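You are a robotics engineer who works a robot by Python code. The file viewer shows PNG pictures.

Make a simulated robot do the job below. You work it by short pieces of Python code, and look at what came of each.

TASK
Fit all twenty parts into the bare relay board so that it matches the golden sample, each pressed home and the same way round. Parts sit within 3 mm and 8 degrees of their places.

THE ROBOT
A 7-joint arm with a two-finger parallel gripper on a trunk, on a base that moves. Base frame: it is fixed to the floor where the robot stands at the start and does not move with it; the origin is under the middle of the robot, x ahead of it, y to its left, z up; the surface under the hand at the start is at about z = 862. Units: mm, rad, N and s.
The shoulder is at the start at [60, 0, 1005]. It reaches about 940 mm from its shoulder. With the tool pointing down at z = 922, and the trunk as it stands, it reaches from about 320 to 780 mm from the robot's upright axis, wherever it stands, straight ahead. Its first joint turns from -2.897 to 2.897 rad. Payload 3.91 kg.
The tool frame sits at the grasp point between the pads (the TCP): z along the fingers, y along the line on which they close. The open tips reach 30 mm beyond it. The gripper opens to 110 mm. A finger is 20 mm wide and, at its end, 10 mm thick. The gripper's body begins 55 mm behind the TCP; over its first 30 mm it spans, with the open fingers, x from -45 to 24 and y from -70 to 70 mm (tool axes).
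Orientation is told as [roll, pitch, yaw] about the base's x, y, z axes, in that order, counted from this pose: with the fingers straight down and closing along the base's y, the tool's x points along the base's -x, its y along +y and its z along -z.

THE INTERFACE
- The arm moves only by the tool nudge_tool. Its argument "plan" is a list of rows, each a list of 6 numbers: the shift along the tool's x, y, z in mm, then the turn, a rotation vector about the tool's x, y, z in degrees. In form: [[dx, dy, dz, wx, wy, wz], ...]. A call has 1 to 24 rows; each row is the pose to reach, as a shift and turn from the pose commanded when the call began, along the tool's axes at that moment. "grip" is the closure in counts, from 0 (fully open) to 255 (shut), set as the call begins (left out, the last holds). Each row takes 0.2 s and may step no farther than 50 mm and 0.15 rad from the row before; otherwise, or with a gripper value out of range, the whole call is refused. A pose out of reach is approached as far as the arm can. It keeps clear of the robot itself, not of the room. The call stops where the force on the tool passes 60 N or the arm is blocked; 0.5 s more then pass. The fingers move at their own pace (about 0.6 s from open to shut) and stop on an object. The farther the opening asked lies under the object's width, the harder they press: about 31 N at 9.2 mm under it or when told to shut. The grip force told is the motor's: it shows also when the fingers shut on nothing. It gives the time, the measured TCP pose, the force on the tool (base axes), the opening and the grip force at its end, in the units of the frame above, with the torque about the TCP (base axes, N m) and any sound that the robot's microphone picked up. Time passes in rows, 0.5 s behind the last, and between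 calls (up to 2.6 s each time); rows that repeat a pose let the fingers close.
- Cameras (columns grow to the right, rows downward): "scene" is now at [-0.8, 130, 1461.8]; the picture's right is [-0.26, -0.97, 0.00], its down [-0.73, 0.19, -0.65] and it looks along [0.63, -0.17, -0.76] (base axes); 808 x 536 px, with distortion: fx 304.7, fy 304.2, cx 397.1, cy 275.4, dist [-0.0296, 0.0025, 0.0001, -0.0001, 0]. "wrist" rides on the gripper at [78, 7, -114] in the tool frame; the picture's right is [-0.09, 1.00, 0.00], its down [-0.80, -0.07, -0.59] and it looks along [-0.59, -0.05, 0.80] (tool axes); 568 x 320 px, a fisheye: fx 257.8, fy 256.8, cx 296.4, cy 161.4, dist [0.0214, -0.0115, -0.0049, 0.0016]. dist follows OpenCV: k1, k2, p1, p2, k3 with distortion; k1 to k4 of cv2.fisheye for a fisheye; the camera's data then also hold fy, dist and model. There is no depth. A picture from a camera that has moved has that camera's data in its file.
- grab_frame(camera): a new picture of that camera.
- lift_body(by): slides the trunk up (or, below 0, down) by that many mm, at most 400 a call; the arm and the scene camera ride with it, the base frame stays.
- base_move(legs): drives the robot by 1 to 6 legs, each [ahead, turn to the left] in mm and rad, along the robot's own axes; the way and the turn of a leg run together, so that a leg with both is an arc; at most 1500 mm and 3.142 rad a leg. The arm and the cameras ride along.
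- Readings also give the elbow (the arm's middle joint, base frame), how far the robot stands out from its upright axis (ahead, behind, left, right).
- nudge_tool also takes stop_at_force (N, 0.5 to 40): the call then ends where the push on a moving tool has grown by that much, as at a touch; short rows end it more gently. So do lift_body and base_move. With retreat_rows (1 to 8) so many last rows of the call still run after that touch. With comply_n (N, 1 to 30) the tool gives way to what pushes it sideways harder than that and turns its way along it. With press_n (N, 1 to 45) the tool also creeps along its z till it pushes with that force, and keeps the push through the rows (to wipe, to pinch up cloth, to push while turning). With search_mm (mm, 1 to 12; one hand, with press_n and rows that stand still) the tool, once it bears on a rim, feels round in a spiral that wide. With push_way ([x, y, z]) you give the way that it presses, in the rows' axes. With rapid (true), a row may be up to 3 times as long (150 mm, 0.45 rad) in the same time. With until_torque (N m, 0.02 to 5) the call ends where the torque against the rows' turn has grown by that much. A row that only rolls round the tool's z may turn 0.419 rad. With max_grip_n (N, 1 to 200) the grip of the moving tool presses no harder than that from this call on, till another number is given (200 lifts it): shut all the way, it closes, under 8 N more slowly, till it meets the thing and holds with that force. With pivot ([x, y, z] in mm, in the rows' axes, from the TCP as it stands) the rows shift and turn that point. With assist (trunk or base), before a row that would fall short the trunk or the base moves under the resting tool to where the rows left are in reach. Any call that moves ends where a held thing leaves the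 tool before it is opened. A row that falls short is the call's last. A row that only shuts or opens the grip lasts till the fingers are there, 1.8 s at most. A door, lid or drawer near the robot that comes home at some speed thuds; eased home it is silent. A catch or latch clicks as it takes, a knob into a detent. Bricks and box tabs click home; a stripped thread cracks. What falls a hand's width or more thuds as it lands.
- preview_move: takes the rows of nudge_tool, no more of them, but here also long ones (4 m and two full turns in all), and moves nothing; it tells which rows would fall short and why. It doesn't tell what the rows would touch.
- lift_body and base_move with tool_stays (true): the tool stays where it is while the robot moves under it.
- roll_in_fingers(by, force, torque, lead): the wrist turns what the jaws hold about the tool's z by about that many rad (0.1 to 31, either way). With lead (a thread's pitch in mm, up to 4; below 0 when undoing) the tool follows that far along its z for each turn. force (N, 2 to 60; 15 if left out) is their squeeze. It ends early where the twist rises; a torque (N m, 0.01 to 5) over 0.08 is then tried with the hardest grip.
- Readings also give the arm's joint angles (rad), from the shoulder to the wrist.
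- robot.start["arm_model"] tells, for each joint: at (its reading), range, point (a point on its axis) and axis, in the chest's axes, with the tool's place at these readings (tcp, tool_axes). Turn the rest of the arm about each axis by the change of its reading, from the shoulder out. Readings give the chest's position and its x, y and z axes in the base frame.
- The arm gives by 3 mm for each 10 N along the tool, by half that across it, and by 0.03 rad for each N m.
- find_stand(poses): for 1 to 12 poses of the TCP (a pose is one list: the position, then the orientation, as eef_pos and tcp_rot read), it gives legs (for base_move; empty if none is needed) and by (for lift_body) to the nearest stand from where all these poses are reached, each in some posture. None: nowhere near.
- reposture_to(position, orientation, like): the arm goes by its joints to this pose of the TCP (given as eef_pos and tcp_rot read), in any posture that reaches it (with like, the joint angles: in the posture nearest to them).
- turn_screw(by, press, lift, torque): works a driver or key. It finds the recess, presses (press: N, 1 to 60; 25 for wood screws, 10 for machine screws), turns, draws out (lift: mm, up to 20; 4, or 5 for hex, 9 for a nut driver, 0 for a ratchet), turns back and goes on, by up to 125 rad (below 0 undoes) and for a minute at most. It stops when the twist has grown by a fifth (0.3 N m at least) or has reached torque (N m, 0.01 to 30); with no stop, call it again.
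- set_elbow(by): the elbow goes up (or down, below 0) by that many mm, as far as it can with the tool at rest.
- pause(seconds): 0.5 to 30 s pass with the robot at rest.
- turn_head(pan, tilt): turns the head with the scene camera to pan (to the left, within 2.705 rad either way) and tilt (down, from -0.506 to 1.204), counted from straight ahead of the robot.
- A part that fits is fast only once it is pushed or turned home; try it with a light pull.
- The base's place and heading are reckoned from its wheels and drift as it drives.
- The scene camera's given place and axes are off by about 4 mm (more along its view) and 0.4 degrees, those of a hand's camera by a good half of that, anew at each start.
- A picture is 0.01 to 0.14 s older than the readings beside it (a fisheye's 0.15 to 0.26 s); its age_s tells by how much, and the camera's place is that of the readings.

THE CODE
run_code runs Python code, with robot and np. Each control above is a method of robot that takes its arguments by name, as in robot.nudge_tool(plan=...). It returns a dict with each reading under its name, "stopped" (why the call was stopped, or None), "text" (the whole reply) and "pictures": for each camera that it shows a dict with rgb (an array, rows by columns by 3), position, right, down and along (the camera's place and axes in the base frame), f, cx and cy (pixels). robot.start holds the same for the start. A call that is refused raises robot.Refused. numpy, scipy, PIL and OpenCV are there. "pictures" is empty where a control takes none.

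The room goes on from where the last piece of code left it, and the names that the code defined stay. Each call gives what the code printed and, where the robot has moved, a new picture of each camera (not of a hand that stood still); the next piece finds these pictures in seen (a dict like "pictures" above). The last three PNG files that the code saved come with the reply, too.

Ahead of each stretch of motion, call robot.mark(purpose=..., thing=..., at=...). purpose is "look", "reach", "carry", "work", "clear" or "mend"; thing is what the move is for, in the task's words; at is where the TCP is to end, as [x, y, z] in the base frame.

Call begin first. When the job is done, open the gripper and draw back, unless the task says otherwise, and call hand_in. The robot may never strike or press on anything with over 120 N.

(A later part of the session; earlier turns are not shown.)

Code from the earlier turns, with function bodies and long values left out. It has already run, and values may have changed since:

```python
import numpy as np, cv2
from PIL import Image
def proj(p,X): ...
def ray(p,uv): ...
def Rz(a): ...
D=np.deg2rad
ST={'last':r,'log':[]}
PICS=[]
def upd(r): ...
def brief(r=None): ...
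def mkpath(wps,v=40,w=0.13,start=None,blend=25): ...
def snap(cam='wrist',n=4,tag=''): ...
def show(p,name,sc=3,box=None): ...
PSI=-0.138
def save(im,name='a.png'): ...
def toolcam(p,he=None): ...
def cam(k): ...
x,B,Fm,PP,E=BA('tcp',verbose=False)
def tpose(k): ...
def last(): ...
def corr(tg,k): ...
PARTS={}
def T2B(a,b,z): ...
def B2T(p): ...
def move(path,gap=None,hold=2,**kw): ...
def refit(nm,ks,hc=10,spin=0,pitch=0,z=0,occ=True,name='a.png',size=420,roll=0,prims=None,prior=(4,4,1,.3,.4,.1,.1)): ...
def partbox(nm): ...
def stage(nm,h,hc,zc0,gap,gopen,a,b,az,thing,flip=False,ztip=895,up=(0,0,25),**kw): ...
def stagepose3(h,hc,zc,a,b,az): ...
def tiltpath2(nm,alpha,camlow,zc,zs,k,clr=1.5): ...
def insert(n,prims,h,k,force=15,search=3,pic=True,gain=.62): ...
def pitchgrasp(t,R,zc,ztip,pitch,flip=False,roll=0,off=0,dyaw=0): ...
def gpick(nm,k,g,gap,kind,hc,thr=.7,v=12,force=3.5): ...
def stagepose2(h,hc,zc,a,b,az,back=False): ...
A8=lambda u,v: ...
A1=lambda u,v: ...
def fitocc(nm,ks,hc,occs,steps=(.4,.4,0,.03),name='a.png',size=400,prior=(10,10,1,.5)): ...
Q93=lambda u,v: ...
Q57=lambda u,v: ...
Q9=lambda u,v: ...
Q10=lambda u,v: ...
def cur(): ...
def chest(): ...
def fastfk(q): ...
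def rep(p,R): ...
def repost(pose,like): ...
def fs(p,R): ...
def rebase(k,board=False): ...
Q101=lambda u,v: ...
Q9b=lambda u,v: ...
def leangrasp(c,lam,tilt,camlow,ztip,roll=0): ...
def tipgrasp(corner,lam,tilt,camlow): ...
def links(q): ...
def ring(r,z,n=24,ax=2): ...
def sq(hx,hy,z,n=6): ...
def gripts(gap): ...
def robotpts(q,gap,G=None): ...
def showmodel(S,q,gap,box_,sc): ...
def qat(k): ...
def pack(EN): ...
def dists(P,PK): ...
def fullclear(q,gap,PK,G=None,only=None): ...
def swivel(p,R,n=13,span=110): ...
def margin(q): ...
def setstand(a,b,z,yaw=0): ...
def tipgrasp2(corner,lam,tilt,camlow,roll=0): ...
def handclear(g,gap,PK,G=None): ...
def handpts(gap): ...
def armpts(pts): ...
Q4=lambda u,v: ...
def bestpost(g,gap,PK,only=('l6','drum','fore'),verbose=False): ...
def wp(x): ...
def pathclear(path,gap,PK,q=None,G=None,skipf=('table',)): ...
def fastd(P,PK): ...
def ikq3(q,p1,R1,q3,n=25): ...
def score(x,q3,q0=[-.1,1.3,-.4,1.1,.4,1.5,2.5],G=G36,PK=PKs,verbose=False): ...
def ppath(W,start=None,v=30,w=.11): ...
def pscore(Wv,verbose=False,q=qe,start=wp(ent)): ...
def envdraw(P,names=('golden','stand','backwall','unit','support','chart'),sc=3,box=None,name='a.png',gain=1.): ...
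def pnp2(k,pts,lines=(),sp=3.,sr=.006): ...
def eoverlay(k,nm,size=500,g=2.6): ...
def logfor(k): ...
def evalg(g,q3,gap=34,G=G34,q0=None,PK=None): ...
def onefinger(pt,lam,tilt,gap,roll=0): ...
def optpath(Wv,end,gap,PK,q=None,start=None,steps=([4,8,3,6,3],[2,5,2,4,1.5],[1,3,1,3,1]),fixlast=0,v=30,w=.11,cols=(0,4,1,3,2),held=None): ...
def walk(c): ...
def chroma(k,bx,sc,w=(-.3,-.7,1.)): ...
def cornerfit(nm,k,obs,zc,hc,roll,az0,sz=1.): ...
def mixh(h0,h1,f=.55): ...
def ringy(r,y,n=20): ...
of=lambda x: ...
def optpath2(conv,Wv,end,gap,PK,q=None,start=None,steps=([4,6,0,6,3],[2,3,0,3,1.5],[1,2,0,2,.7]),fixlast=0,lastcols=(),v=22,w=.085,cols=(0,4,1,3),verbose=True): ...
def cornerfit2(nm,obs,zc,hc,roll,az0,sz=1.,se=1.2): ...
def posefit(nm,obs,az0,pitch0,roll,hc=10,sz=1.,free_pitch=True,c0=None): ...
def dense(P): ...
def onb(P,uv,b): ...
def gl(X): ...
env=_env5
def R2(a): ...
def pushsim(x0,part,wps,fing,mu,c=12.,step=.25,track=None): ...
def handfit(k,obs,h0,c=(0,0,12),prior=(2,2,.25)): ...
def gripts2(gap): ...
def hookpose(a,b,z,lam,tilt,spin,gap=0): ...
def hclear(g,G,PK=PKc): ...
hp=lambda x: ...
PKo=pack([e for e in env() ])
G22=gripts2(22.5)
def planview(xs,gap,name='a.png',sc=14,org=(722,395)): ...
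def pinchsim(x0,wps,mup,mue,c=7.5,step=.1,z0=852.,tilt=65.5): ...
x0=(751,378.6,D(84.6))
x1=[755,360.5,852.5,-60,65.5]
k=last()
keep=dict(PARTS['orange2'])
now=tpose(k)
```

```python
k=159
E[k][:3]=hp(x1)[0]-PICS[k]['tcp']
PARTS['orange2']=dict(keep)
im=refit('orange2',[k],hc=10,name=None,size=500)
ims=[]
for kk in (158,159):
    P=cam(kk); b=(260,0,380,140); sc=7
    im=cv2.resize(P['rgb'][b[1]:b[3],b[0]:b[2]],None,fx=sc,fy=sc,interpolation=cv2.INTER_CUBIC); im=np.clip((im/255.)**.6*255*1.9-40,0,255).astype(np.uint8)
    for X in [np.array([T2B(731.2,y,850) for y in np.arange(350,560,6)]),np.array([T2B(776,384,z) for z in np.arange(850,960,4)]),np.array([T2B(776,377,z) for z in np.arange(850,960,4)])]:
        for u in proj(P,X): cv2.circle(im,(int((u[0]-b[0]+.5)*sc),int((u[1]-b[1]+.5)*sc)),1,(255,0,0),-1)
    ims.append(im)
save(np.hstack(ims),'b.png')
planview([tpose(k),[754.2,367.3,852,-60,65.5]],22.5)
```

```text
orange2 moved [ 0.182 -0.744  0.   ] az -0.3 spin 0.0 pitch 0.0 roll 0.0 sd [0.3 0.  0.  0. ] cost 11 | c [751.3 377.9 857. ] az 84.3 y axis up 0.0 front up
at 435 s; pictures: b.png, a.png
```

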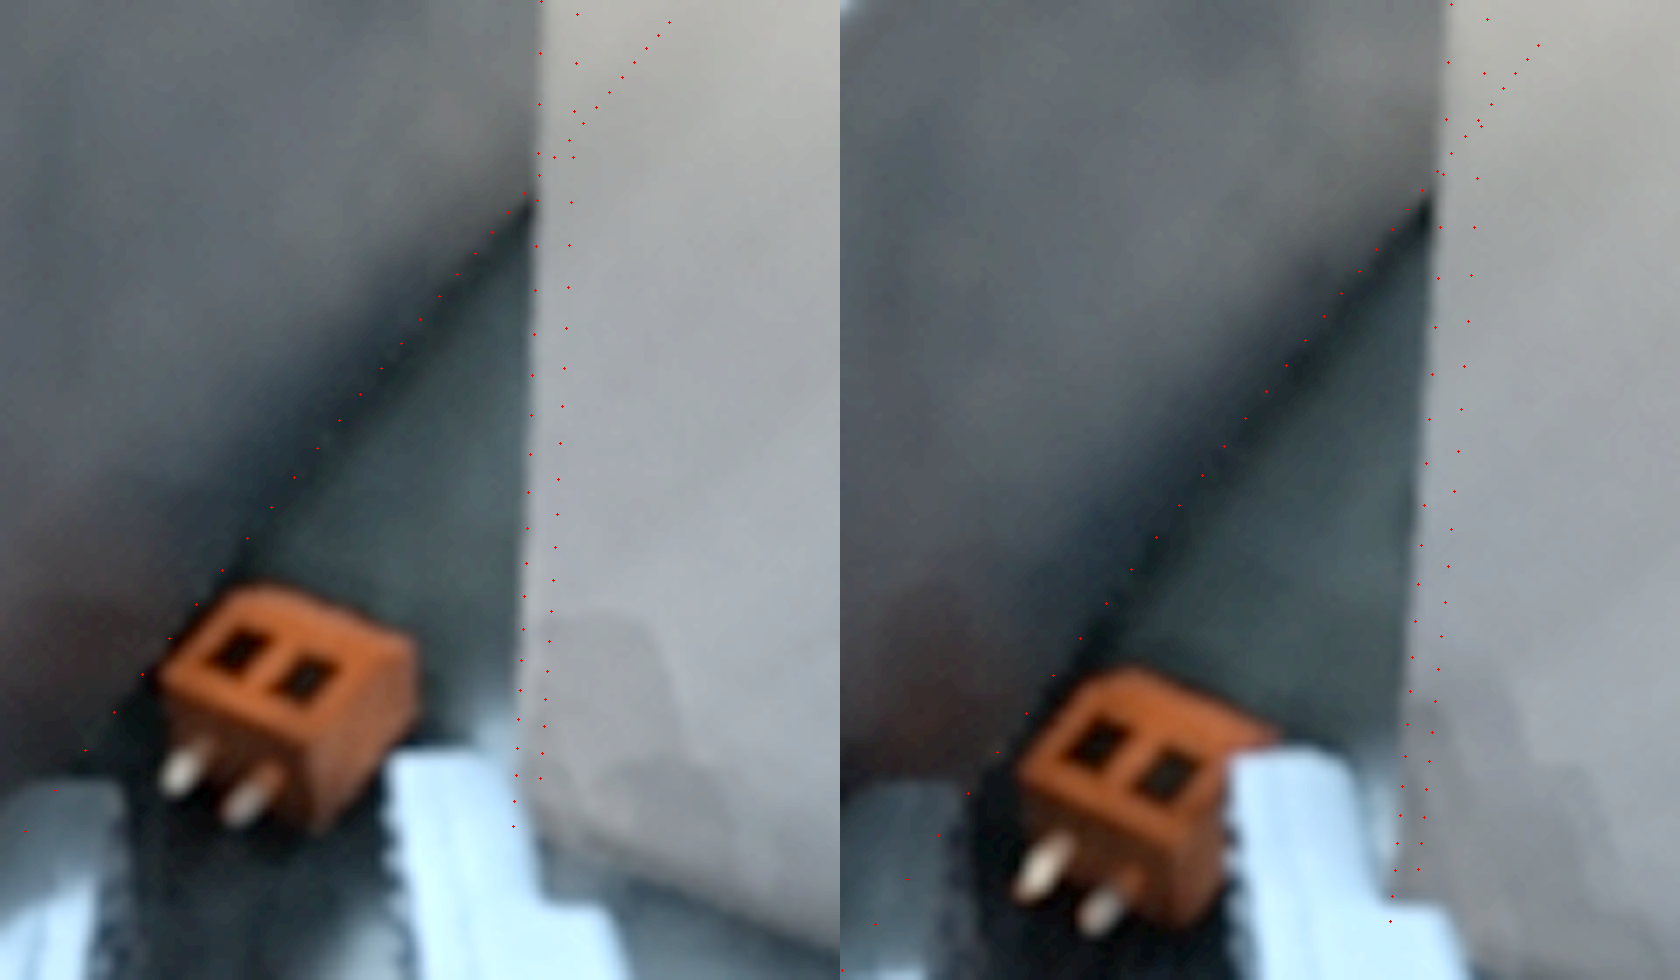

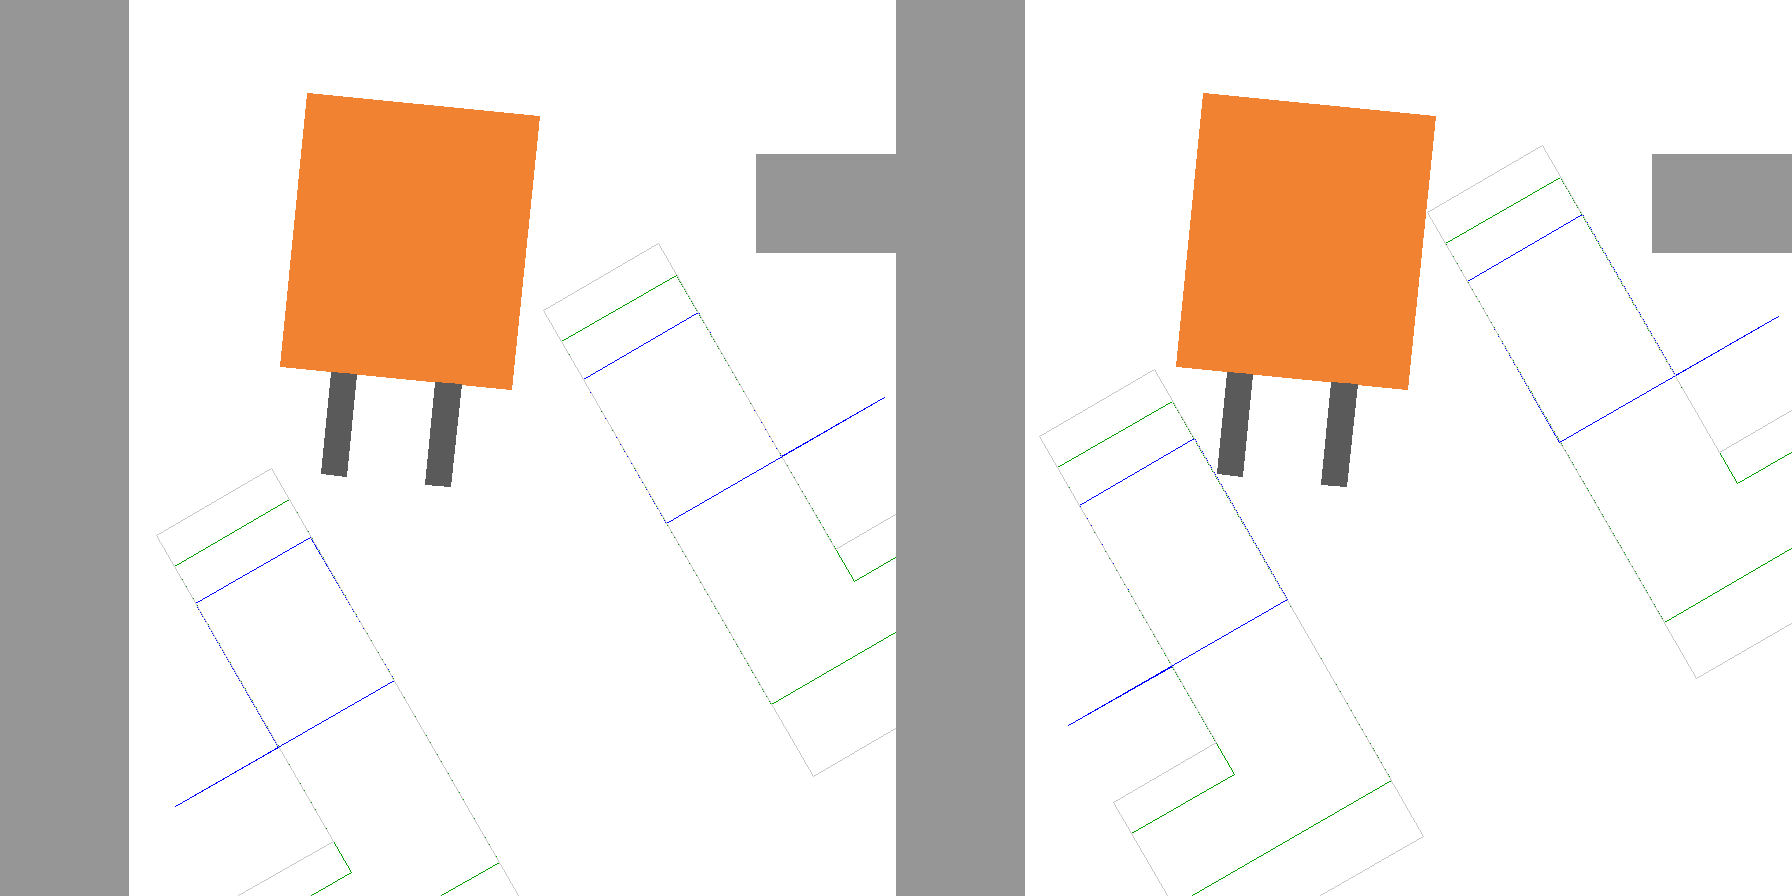

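```python
def rel(ds,**kw):
    """rows as table-frame shifts from the commanded pose"""
    R=cur()[1]; r=upd(robot.nudge_tool(plan=[list(map(float,np.r_[R.T@(Rz(PSI)@np.array(d,float)),0,0,0])) for d in ds],**kw)); brief(r); return r
r=rel([(-.8,2,-.3),(-.8,4.5,-.5),(-.7,6.7,-.5),(-.7,6.7,-.5),(-.7,6.7,-.5)],stop_at_force=3)
snap(n=8,tag='orange2 straddle'); k=last(); E[k]=E[159].copy(); x2=[754.3,367.2,852,-60,65.5]; E[k][:3]=hp(x2)[0]-PICS[k]['tcp']
keep=dict(PARTS['orange2'])
im=refit('orange2',[k],hc=10,name='b.png',size=500)
envdraw(cam(k),sc=7,box=(220,40,400,170),name='c.png',gain=1.9)
planview([tpose(k)],22.5)
```

```text
t 435.7 pos [806.1, 232.0, 873.4] rot [0.002, 1.143, -1.184] F [-0.2, -0.6, -0.5] T [-0.01, 0.0, 0.01] gap 22.6 gf 0.0 stop stopped in row 2: the force on the tool changed by as much as was asked; the commanded pose now lies on the row's line, as far along as the tool got
   q [-0.04, 1.382, 0.433, 1.173, 0.703, 1.164, 0.796] elbow [644.6, -48.0, 1199.7]
   >> joints allow a turn about the tool's z of: [2.269, -4.538]
   >> stopped in row 2: the force on the tool changed by as much as was asked; the commanded pose now lies on the row's line, as far along as the tool got
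pic 160 wrist orange2 straddle
orange2 moved [2.337 4.47  0.   ] az 2.7 spin 0.0 pitch 0.0 roll 0.0 sd [0.9 0.  0.  0. ] cost 25 | c [753.  382.7 857. ] az 87.0 y axis up 0.0 front up
at 436 s; pictures: scene, wrist, b.png, c.png, a.png
```

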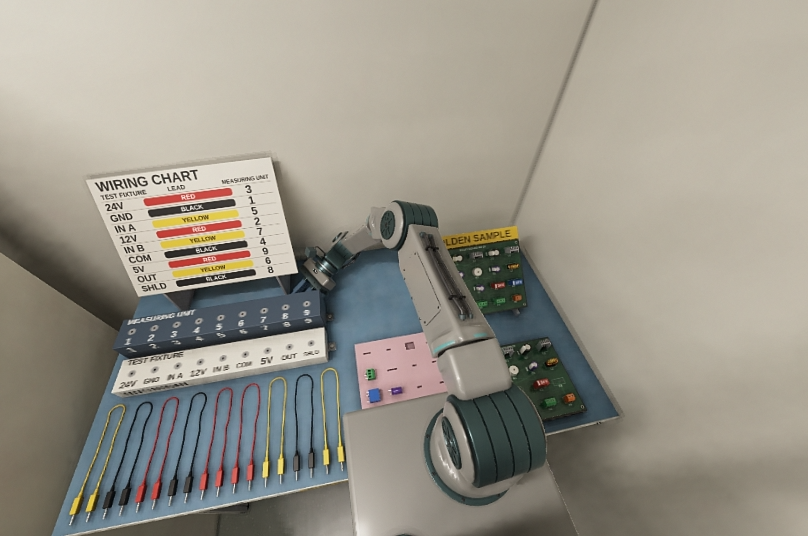

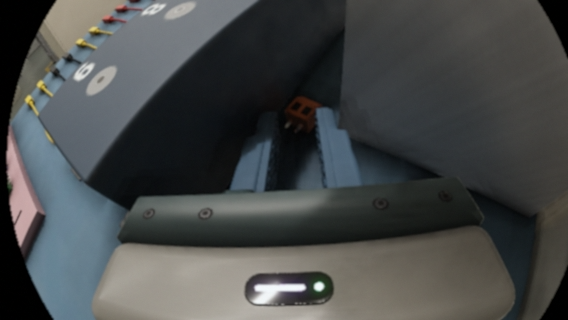

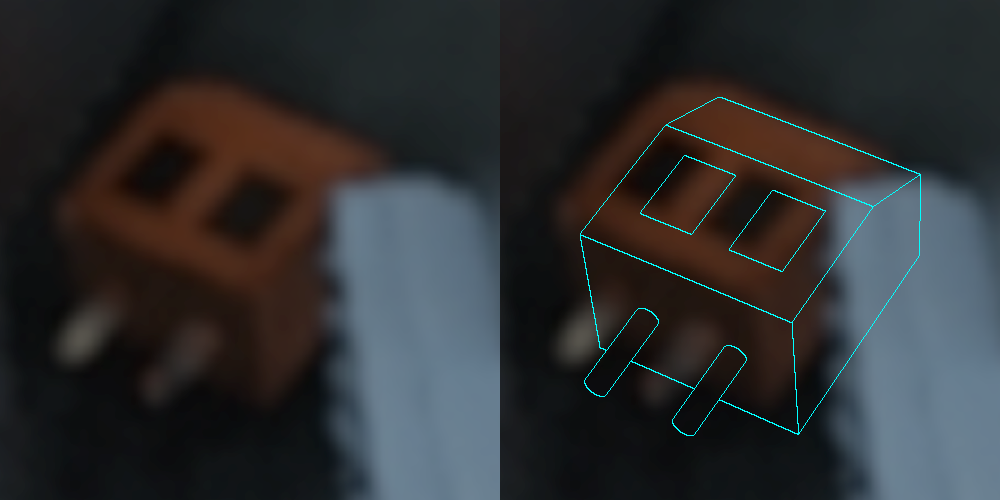

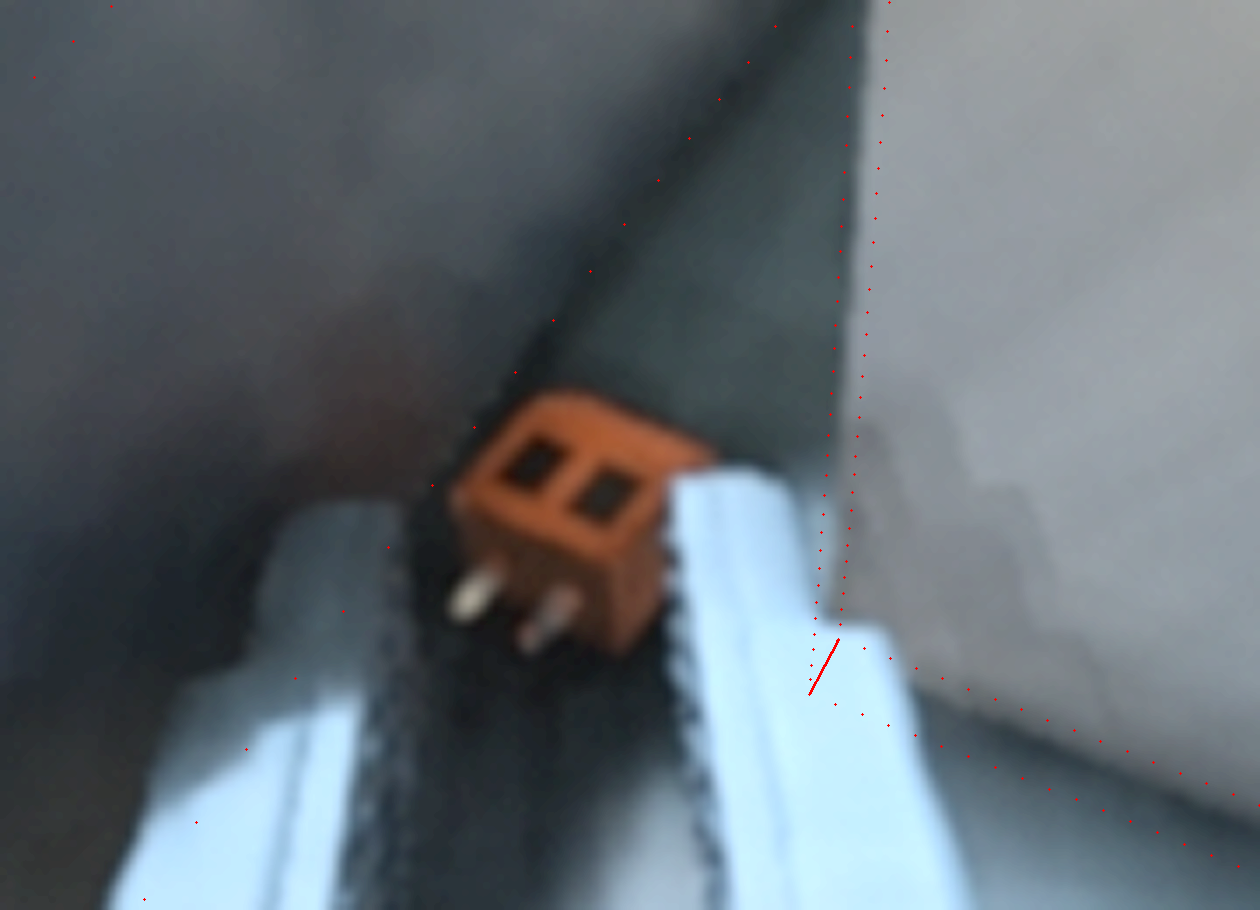

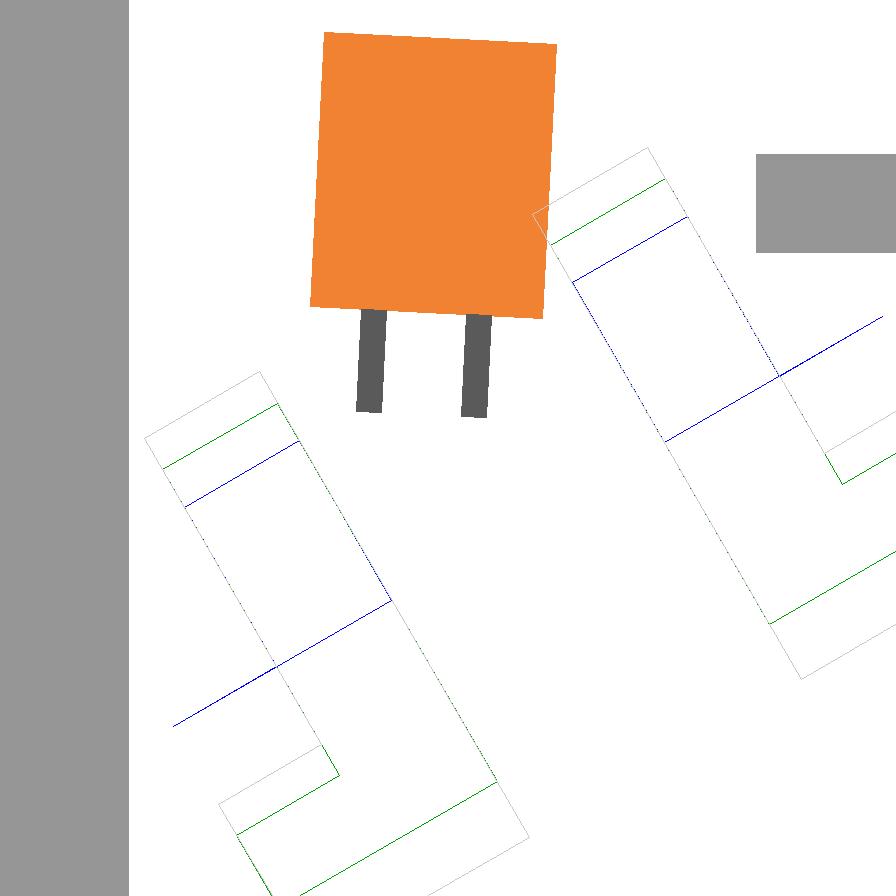

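```python
PARTS['orange2']=dict(keep)
E[160][:3]=hp([755,361,852.5,-60,65.5])[0]-PICS[160]['tcp']
refit('orange2',[160],hc=10,name=None); PARTS['orange2']=dict(keep)
S=snap('scene',n=10,tag='slot'); ks=last()
b=(270,215,380,310)
a=cv2.resize(S['rgb'][b[1]:b[3],b[0]:b[2]],None,fx=8,fy=8,interpolation=cv2.INTER_CUBIC); a0=cv2.resize(PICS[156]['rgb'][b[1]:b[3],b[0]:b[2]],None,fx=8,fy=8,interpolation=cv2.INTER_CUBIC)
save(np.hstack([a0,a]),'a.png')
print(ST['log'][-1]['text'])
print(hclear(tpose(160),G22,PKo)[:8])
r=robot.pause(seconds=.5) if False else None
for e in env():
    if e[0]=='chart': print(e)
print(B2T(cam(160)['position']))
```

```text
orange2 moved [-0.384  0.085  0.   ] az 0.4 spin 0.0 pitch 0.0 roll 0.0 sd [0.4 0.  0.  0. ] cost 12 | c [750.9 377.9 857. ] az 84.7 y axis up 0.0 front up
pic 161 scene slot
clock: 435.7
eef_pos: [806.1, 232.0, 873.4]
tcp_rot: [0.002, 1.143, -1.184]
force: [-0.2, -0.6, -0.5]
wrist_torque: [-0.01, 0.0, 0.01]
finger_gap: 22.6
grasp_force: 0.0
joint angles: [-0.04, 1.382, 0.433, 1.173, 0.703, 1.164, 0.796]
elbow: [644.6, -48.0, 1199.7]
joints allow a turn about the tool's z of: [2.269, -4.538]
trunk travel left (down, up): [-608.0, 2.0]
robot x, y, heading: [208.0, -25.5, -0.136]
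stands out: [719.0, 257.0, 369.0, 258.0]
chest position: [206.9, -21.7, 1162.7]
chest axes: [[0.9909, -0.135, -0.0001], [0.135, 0.9909, -0.0001], [0.0001, 0.0001, 1.0]]
head pan, tilt: [-0.202, 0.901]
stopped in row 2: the force on the tool changed by as much as was asked; the commanded pose now lies on the row's line, as far along as the tool got
[(1.4, 'finger', 'unit'), (2.5, 'finger', 'orange2'), (5.2, 'finger', 'support'), (5.8, 'body', 'table'), (7.0, 'body', 'unit'), (12.1, 'cam', 'chart'), (30.8, 'wrist', 'backwall'), (34.1, 'wrist', 'table')]
('chart', array([ 837.938,  511.   , 1102.202]), array([  3., 205., 147.]), array([[ 0.869,  0.   ,  0.495],
       [ 0.   ,  1.   ,  0.   ],
       [-0.495,  0.   ,  0.869]]))
[808.456 282.036 989.331]
at 436 s; pictures: a.png
```

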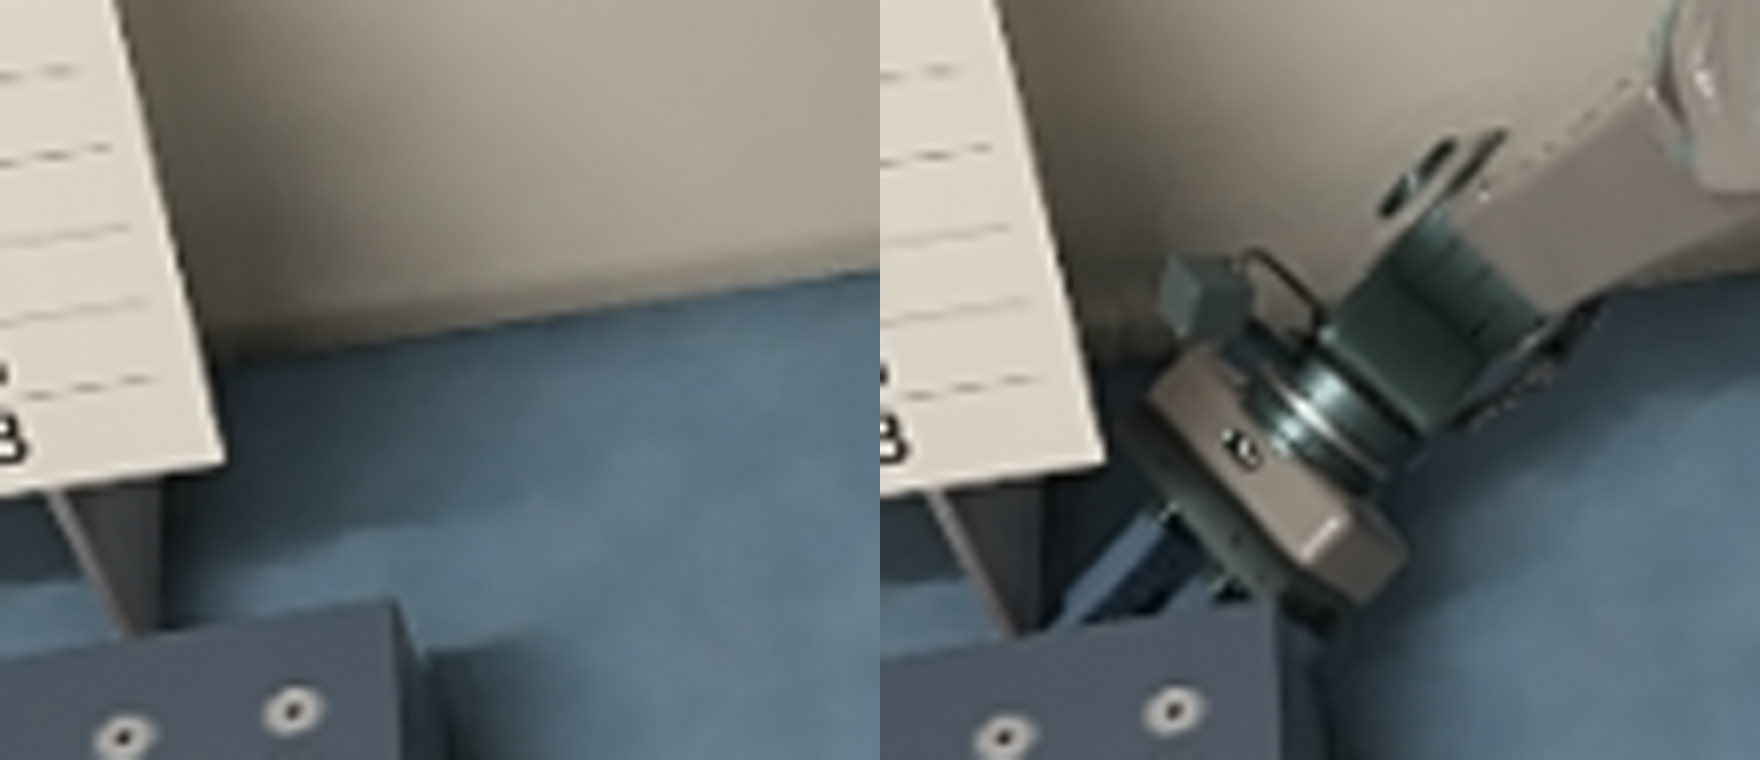

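```python
P=toolcam(PICS[157])
for uv in ((139,197),(458,177),(118,237),(483,218),(122,244),(478,226),(92,305),(513,292)):
    d=ray(P,np.array(uv,float)); o=P['position']
    print(uv,'on z=-55',(o+d*(-55-o[2])/d[2]).round(1),'on x=24',(o+d*(24-o[0])/d[0]).round(1))
show(PICS[160],'a.png',sc=7,box=(60,130,240,280))
im=np.array(Image.open('a.png')); save(np.clip((im/255.)**.6*255*1.3,0,255).astype(np.uint8),'a.png')
t,R=tpose(160)
for z in (850,870,890,900,910,920,936): print(z,(R.T@(T2B(731.2,270,z)-t)).round(1))
```

```text
(139, 197) on z=-55 [ 21.3 -55.9 -55. ] on x=24 [ 24.  -52.8 -57.9]
(458, 177) on z=-55 [ 21.2  56.7 -55. ] on x=24 [ 24.   54.1 -58. ]
(118, 237) on z=-55 [ -4.5 -85.1 -55. ] on x=24 [ 24.  -52.3 -75.8]
(483, 218) on z=-55 [ -4.8  80.2 -55. ] on x=24 [ 24.   53.8 -76. ]
(122, 244) on z=-55 [-10.1 -86.3 -55. ] on x=24 [ 24.  -49.1 -78.3]
(478, 226) on z=-55 [-10.1  79.9 -55. ] on x=24 [ 24.   50.6 -78.3]
(92, 305) on z=-55 [-141.  -234.2  -55. ] on x=24 [ 24.  -50.4 -99.4]
(513, 292) on z=-55 [-141.   195.7  -55. ] on x=24 [ 24.   51.5 -99.4]
850 [-40.  -66.2 -29.8]
870 [-21.7 -66.2 -38.1]
890 [ -3.5 -66.2 -46.4]
900 [  5.6 -66.2 -50.5]
910 [ 14.7 -66.2 -54.6]
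920 [ 23.8 -66.2 -58.8]
936 [ 38.4 -66.2 -65.4]
at 436 s; pictures: a.png
```

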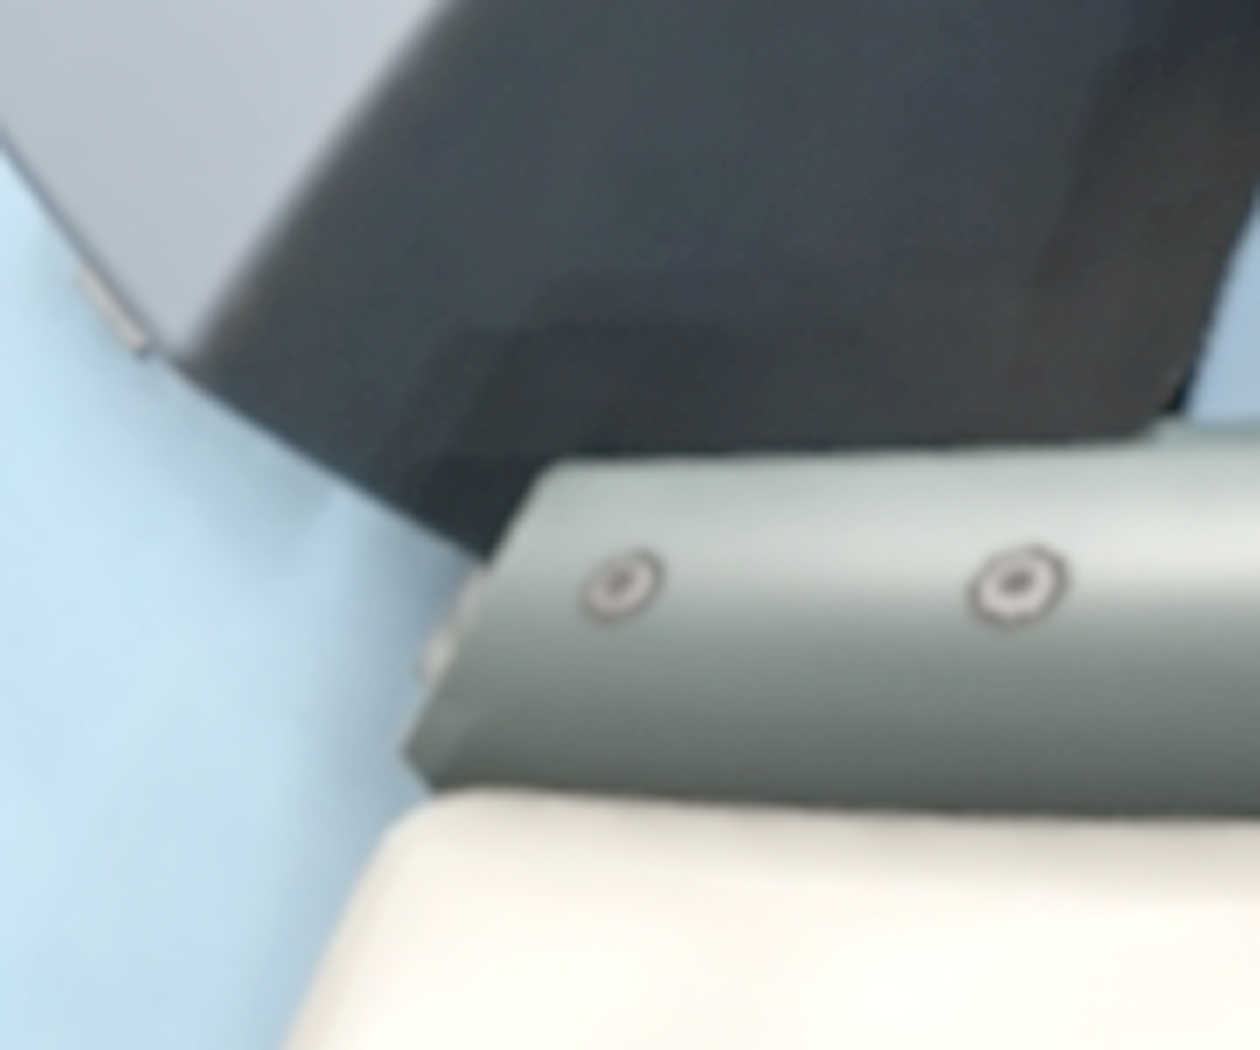

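```python
r=rel([(-.3,1.2,0)]*5,stop_at_force=8)
print('force in table axes',(Rz(PSI).T@np.array(r.get('mean force',r['force']))).round(2))
snap(n=24,tag='orange2 probe'); k=last(); E[k]=E[160].copy(); E[k][:3]=hp([755,361,852.5,-60,65.5])[0]-PICS[k]['tcp']
refit('orange2',[k],hc=10,name=None); PARTS['orange2']=dict(keep)
P=PICS[k]; b=(225,70,375,170)
im=cv2.resize(P['rgb'][b[1]:b[3],b[0]:b[2]],None,fx=10,fy=10,interpolation=cv2.INTER_CUBIC); save(np.clip((im/255.)**.6*255*2.4-70,0,255).astype(np.uint8),'a.png')
```

```text
t 436.8 pos [806.0, 232.2, 873.4] rot [0.002, 1.143, -1.184] F [1.86, -1.54, 0.53] T [-0.01, -0.01, -0.01] gap 22.2 gf 0.0 stop None
   q [-0.04, 1.381, 0.435, 1.175, 0.703, 1.161, 0.796] elbow [644.6, -48.0, 1199.7]
   >> joints allow a turn about the tool's z of: [2.269, -4.538]
force in table axes [ 2.05 -1.27  0.53]
pic 162 wrist orange2 probe
orange2 moved [-0.322 -0.029  0.   ] az 0.1 spin 0.0 pitch 0.0 roll 0.0 sd [0.4 0.  0.  0. ] cost 10 | c [751.  377.8 857. ] az 84.4 y axis up 0.0 front up
at 437 s; pictures: scene, wrist, a.png
```

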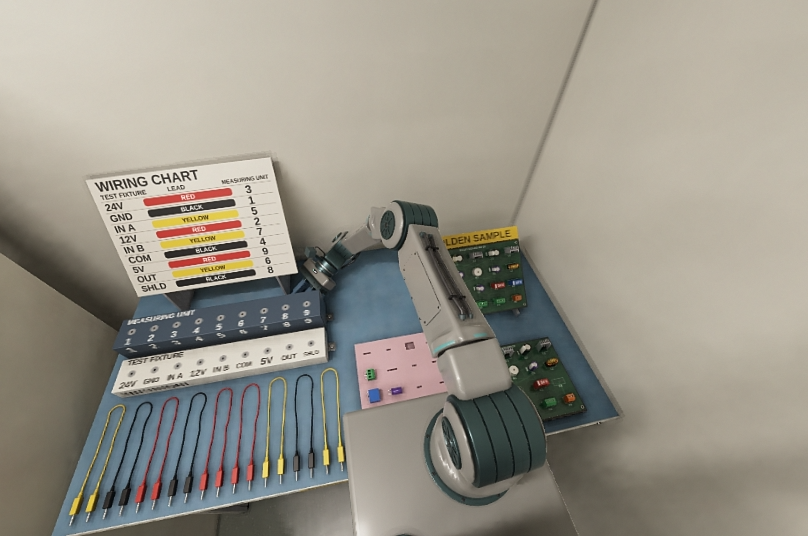

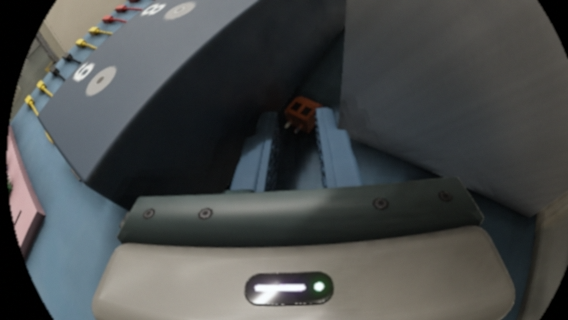

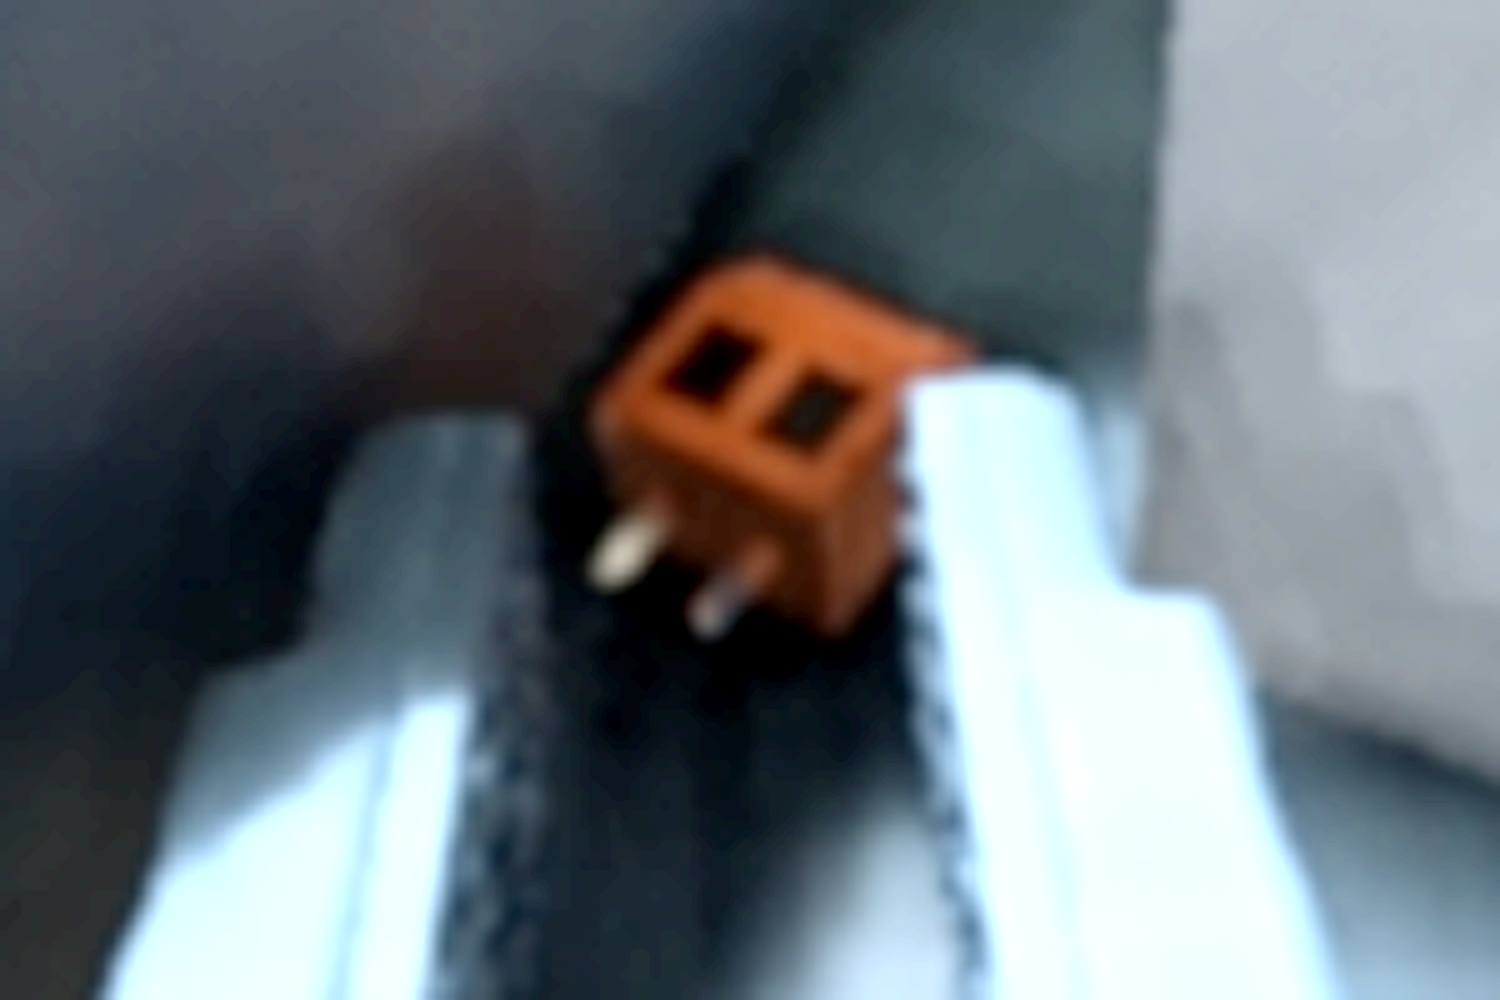

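```python
x0=(751.0,377.8,D(84.4)); fw=np.array([-.5,.866]); rt=np.array([.866,.5]); p0=np.array([755,361.])
for f_,r_ in((1.2,1.6),(1.8,1.6),(2.4,1.6),(1.8,2.6),(2.4,2.6),(3,2.2),(3.6,2.2)):
    print('fw',f_,'right',r_,'->',(fw*f_+rt*r_).round(2))
    for err in((0,0),(.7,0),(-.7,0),(0,.7),(0,-.7)):
        e=fw*err[0]+rt*err[1]; p1=p0+fw*f_+rt*r_+e
        print('    ',err,[pinchsim(x0,np.array([[*(p0+e),-60,22.5],[*p1,-60,22.5],[*p1,-60,0]]),mp,me,z0=852.5,step=.12).tolist() for mp,me in((1.,.5),(.5,.3))])
```

```text
fw 1.2 right 1.6 -> [0.79 1.84]
     (0, 0) [[747.8, 378.9, 104.1, 1.9, 17.9], [747.5, 378.9, 105.4, 1.7, 18.1]]
     (0.7, 0) [[747.0, 378.1, 98.0, 7.7, 16.9], [747.1, 379.5, 105.4, 1.7, 18.1]]
     (-0.7, 0) [[748.3, 378.6, 103.1, 1.9, 18.1], [748.1, 378.3, 104.1, 1.9, 17.9]]
     (0, 0.7) [[748.3, 379.3, 104.5, 1.9, 18.0], [748.0, 379.3, 105.6, 1.7, 18.1]]
     (0, -0.7) [[747.2, 378.7, 103.8, 1.9, 18.0], [747.3, 378.6, 103.7, 1.9, 17.9]]
fw 1.8 right 1.6 -> [0.49 2.36]
     (0, 0) [[747.0, 378.1, 98.1, 7.7, 17.0], [747.1, 379.4, 105.5, 1.7, 18.1]]
     (0.7, 0) [[747.1, 380.0, 104.2, 1.9, 17.9], [746.9, 380.0, 104.9, 1.9, 18.0]]
     (-0.7, 0) [[747.9, 378.8, 104.0, 1.9, 17.9], [747.5, 378.8, 105.4, 1.7, 18.1]]
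     (0, 0.7) [[748.5, 378.2, 94.6, 8.4, 16.4], [747.8, 379.8, 105.4, 1.7, 18.1]]
     (0, -0.7) [[746.9, 379.1, 104.2, 1.9, 17.9], [746.5, 379.1, 105.5, 1.7, 18.1]]
fw 2.4 right 1.6 -> [0.19 2.88]
     (0, 0) [[747.3, 380.0, 104.0, 1.9, 17.9], [746.9, 379.9, 104.9, 1.9, 18.0]]
     (0.7, 0) [[751.3, 379.5, 90.0, 16.3, 14.8], [748.9, 380.8, 110.2, 9.1, 17.1]]
     (-0.7, 0) [[747.4, 379.3, 104.4, 1.9, 18.0], [747.2, 379.3, 105.6, 1.7, 18.1]]
     (0, 0.7) [[747.9, 380.5, 103.6, 1.9, 18.0], [747.8, 380.3, 104.1, 1.9, 17.9]]
     (0, -0.7) [[746.6, 379.6, 104.0, 1.9, 17.9], [746.3, 379.6, 105.3, 1.7, 18.1]]
fw 1.8 right 2.6 -> [1.35 2.86]
     (0, 0) [[748.8, 378.4, 94.5, 8.4, 16.3], [748.0, 379.9, 105.4, 1.7, 18.1]]
     (0.7, 0) [[748.1, 380.6, 103.8, 1.9, 17.9], [747.7, 380.5, 104.9, 1.9, 18.0]]
     (-0.7, 0) [[748.2, 378.0, 98.1, 7.7, 17.0], [748.4, 379.3, 105.5, 1.7, 18.1]]
     (0, 0.7) [[749.6, 378.6, 93.5, 8.6, 16.2], [748.6, 380.3, 105.4, 1.7, 18.1]]
     (0, -0.7) [[747.6, 378.2, 96.9, 7.9, 16.8], [747.4, 379.6, 105.4, 1.7, 18.1]]
fw 2.4 right 2.6 -> [1.05 3.38]
     (0, 0) [[748.1, 380.6, 103.7, 1.9, 18.0], [747.7, 380.5, 105.5, 1.7, 18.1]]
     (0.7, 0) [[747.7, 381.2, 103.8, 1.9, 18.0], [747.7, 381.1, 104.1, 1.9, 17.9]]
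     (-0.7, 0) [[748.8, 378.3, 94.5, 8.4, 16.3], [748.1, 379.9, 105.4, 1.7, 18.1]]
     (0, 0.7) [[748.7, 380.9, 103.7, 1.9, 18.0], [748.3, 380.8, 105.6, 1.7, 18.1]]
     (0, -0.7) [[747.4, 380.2, 104.0, 1.9, 18.0], [747.4, 380.1, 104.1, 1.9, 17.9]]
fw 3 right 2.2 -> [0.41 3.7 ]
     (0, 0) [[747.5, 380.8, 104.0, 1.9, 17.9], [747.1, 380.7, 104.9, 1.9, 18.0]]
     (0.7, 0) [[751.3, 380.0, 92.1, 16.0, 14.6], [748.5, 380.9, 113.3, 9.1, 16.8]]
     (-0.7, 0) [[747.8, 380.3, 103.6, 1.9, 18.0], [747.4, 380.2, 105.4, 1.7, 18.1]]
     (0, 0.7) [[748.1, 381.3, 103.4, 1.9, 18.0], [748.1, 381.1, 103.7, 1.9, 17.9]]
     (0, -0.7) [[746.8, 380.4, 104.1, 1.9, 17.9], [746.5, 380.4, 105.4, 1.7, 18.1]]
fw 3.6 right 2.2 -> [0.11 4.22]
     (0, 0) [[751.3, 380.0, 92.0, 16.0, 14.7], [748.6, 380.9, 113.0, 9.1, 16.9]]
     (0.7, 0) [[751.0, 379.9, 92.3, 16.3, 14.0], [747.6, 380.4, 108.2, 13.9, 16.2]]
     (-0.7, 0) [[747.5, 380.7, 104.0, 1.9, 17.9], [747.2, 380.7, 105.0, 1.9, 18.0]]
     (0, 0.7) [[747.7, 381.7, 103.9, 1.9, 18.0], [747.7, 381.6, 104.1, 1.9, 17.9]]
     (0, -0.7) [[751.0, 379.5, 90.8, 16.3, 14.4], [748.3, 380.9, 111.6, 9.1, 17.0]]
at 437 s; pictures: none, as the robot has not moved
```

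```python
r=rel([(.6,-1,0),(.6,-1,-.8),(.6,-1,-1.6),(.6,-1,-2.4),(.6,-1,-3.2),(.6,-1,-4),(.6,-1,-4.6)],stop_at_force=4)
print('force in table axes',(Rz(PSI).T@np.array(r.get('mean force',r['force']))).round(2))
snap(n=16,tag='orange2 low'); k=last(); E[k]=E[160].copy(); E[k][:3]=hp([755,361,850,-60,65.5])[0]-PICS[k]['tcp']
refit('orange2',[k],hc=10,name='b.png',size=500)
planview([tpose(k)],22.5)
```

```text
t 438.7 pos [806.8, 231.8, 872.0] rot [0.0, 1.143, -1.184] F [1.0, -0.1, 0.9] T [-0.01, 0.03, 0.0] gap 22.3 gf 0.1 stop stopped in row 7: the force on the tool changed by as much as was asked; the commanded pose now lies on the row's line, as far along as the tool got
   q [-0.042, 1.386, 0.433, 1.168, 0.703, 1.164, 0.796] elbow [645.8, -50.1, 1198.1]
   >> joints allow a turn about the tool's z of: [2.269, -4.538]
   >> stopped in row 7: the force on the tool changed by as much as was asked; the commanded pose now lies on the row's line, as far along as the tool got
force in table axes [1.   0.04 0.9 ]
pic 163 wrist orange2 low
orange2 moved [-0.054 -0.955  0.   ] az -0.5 spin 0.0 pitch 0.0 roll 0.0 sd [0.3 0.  0.  0. ] cost 13 | c [751.4 377.  857. ] az 83.8 y axis up 0.0 front up
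at 439 s; pictures: scene, wrist, b.png, a.png
```

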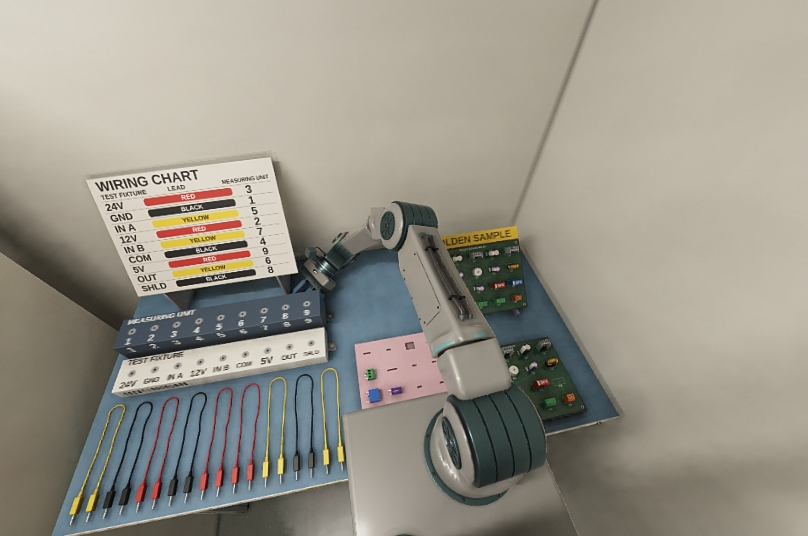

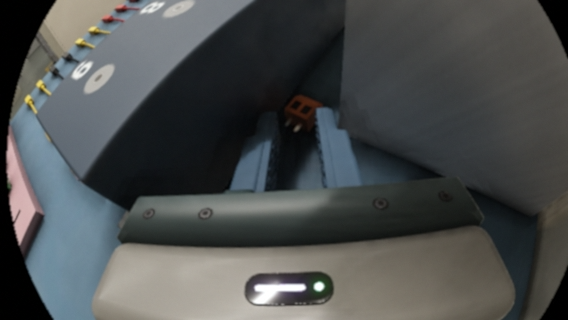

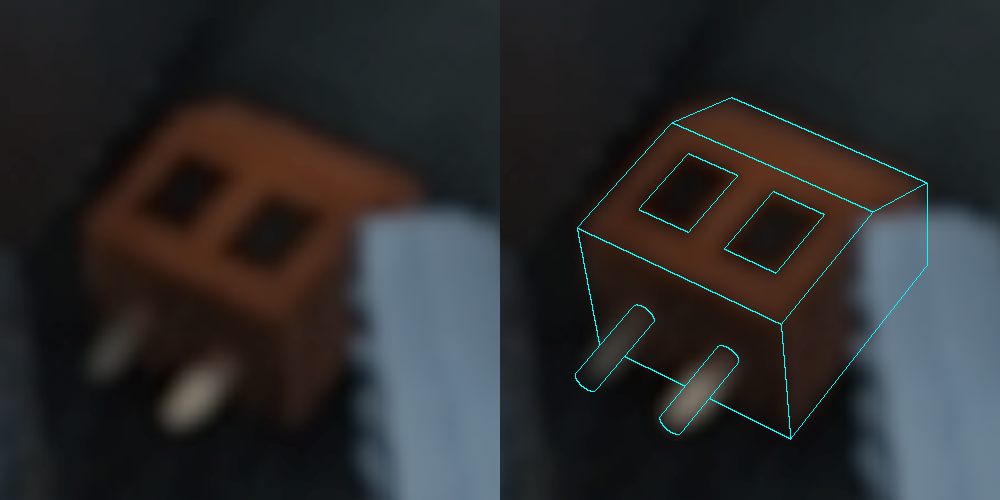

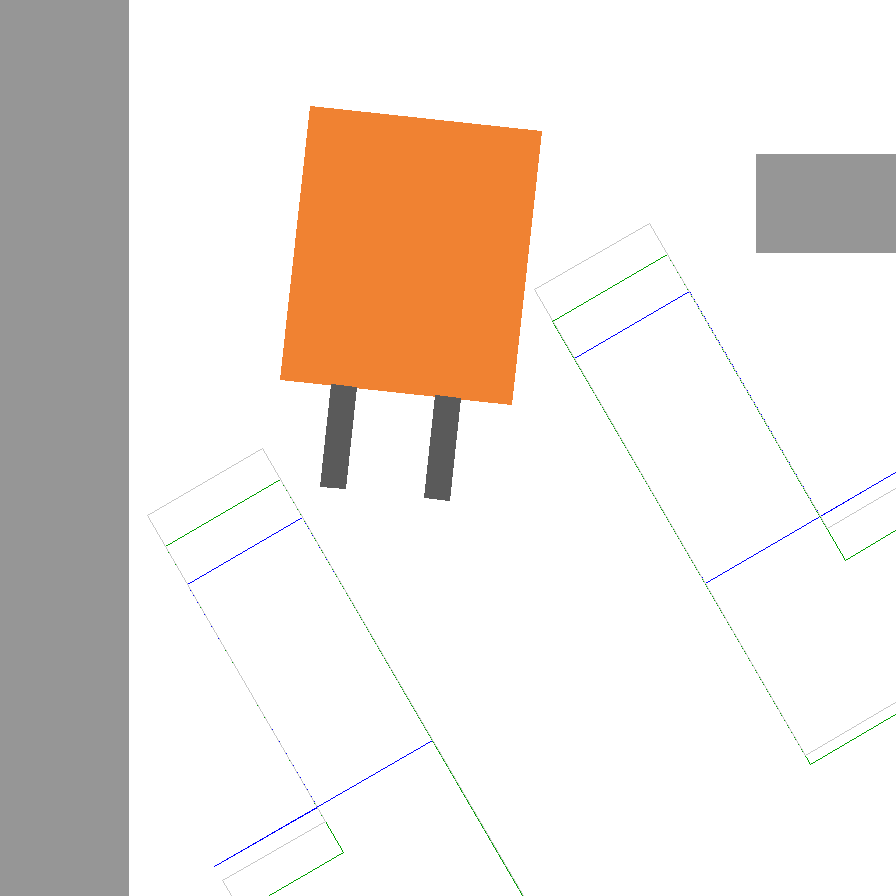

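```python
keep=dict(PARTS['orange2'])
r=rel([(.35,.3,.7),(.35,2,.7),(.35,3.8,.7),(.35,5.4,.7),(.35,5.4,.7),(.35,5.4,.7),(.35,5.4,.7)],stop_at_force=5)
print('force in table axes',(Rz(PSI).T@np.array(r.get('mean force',r['force']))).round(2))
snap(n=16,tag='orange2 straddle'); k=last(); E[k]=E[160].copy(); E[k][:3]=hp([755.1,366.3,850.5,-60,65.5])[0]-PICS[k]['tcp']
refit('orange2',[k],hc=10,name='b.png',size=500)
planview([tpose(k)],22.5)
P=PICS[k]; b=(225,70,375,170)
im=cv2.resize(P['rgb'][b[1]:b[3],b[0]:b[2]],None,fx=8,fy=8,interpolation=cv2.INTER_CUBIC); save(np.clip((im/255.)**.6*255*2.2-60,0,255).astype(np.uint8),'c.png')
```

```text
t 440.3 pos [807.2, 235.6, 870.6] rot [0.002, 1.141, -1.182] F [1.31, -1.37, 0.28] T [-0.01, -0.01, -0.01] gap 22.3 gf 0.0 stop None
   q [-0.049, 1.388, 0.435, 1.162, 0.705, 1.161, 0.799] elbow [646.3, -44.7, 1199.1]
   >> joints allow a turn about the tool's z of: [2.269, -4.538]
force in table axes [ 1.49 -1.18  0.28]
pic 164 wrist orange2 straddle
orange2 moved [0.161 1.774 0.   ] az 0.5 spin 0.0 pitch 0.0 roll 0.0 sd [0.4 0.  0.  0. ] cost 13 | c [751.3 378.7 857. ] az 84.3 y axis up 0.0 front up
at 440 s; pictures: scene, wrist, b.png, a.png, c.png
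```

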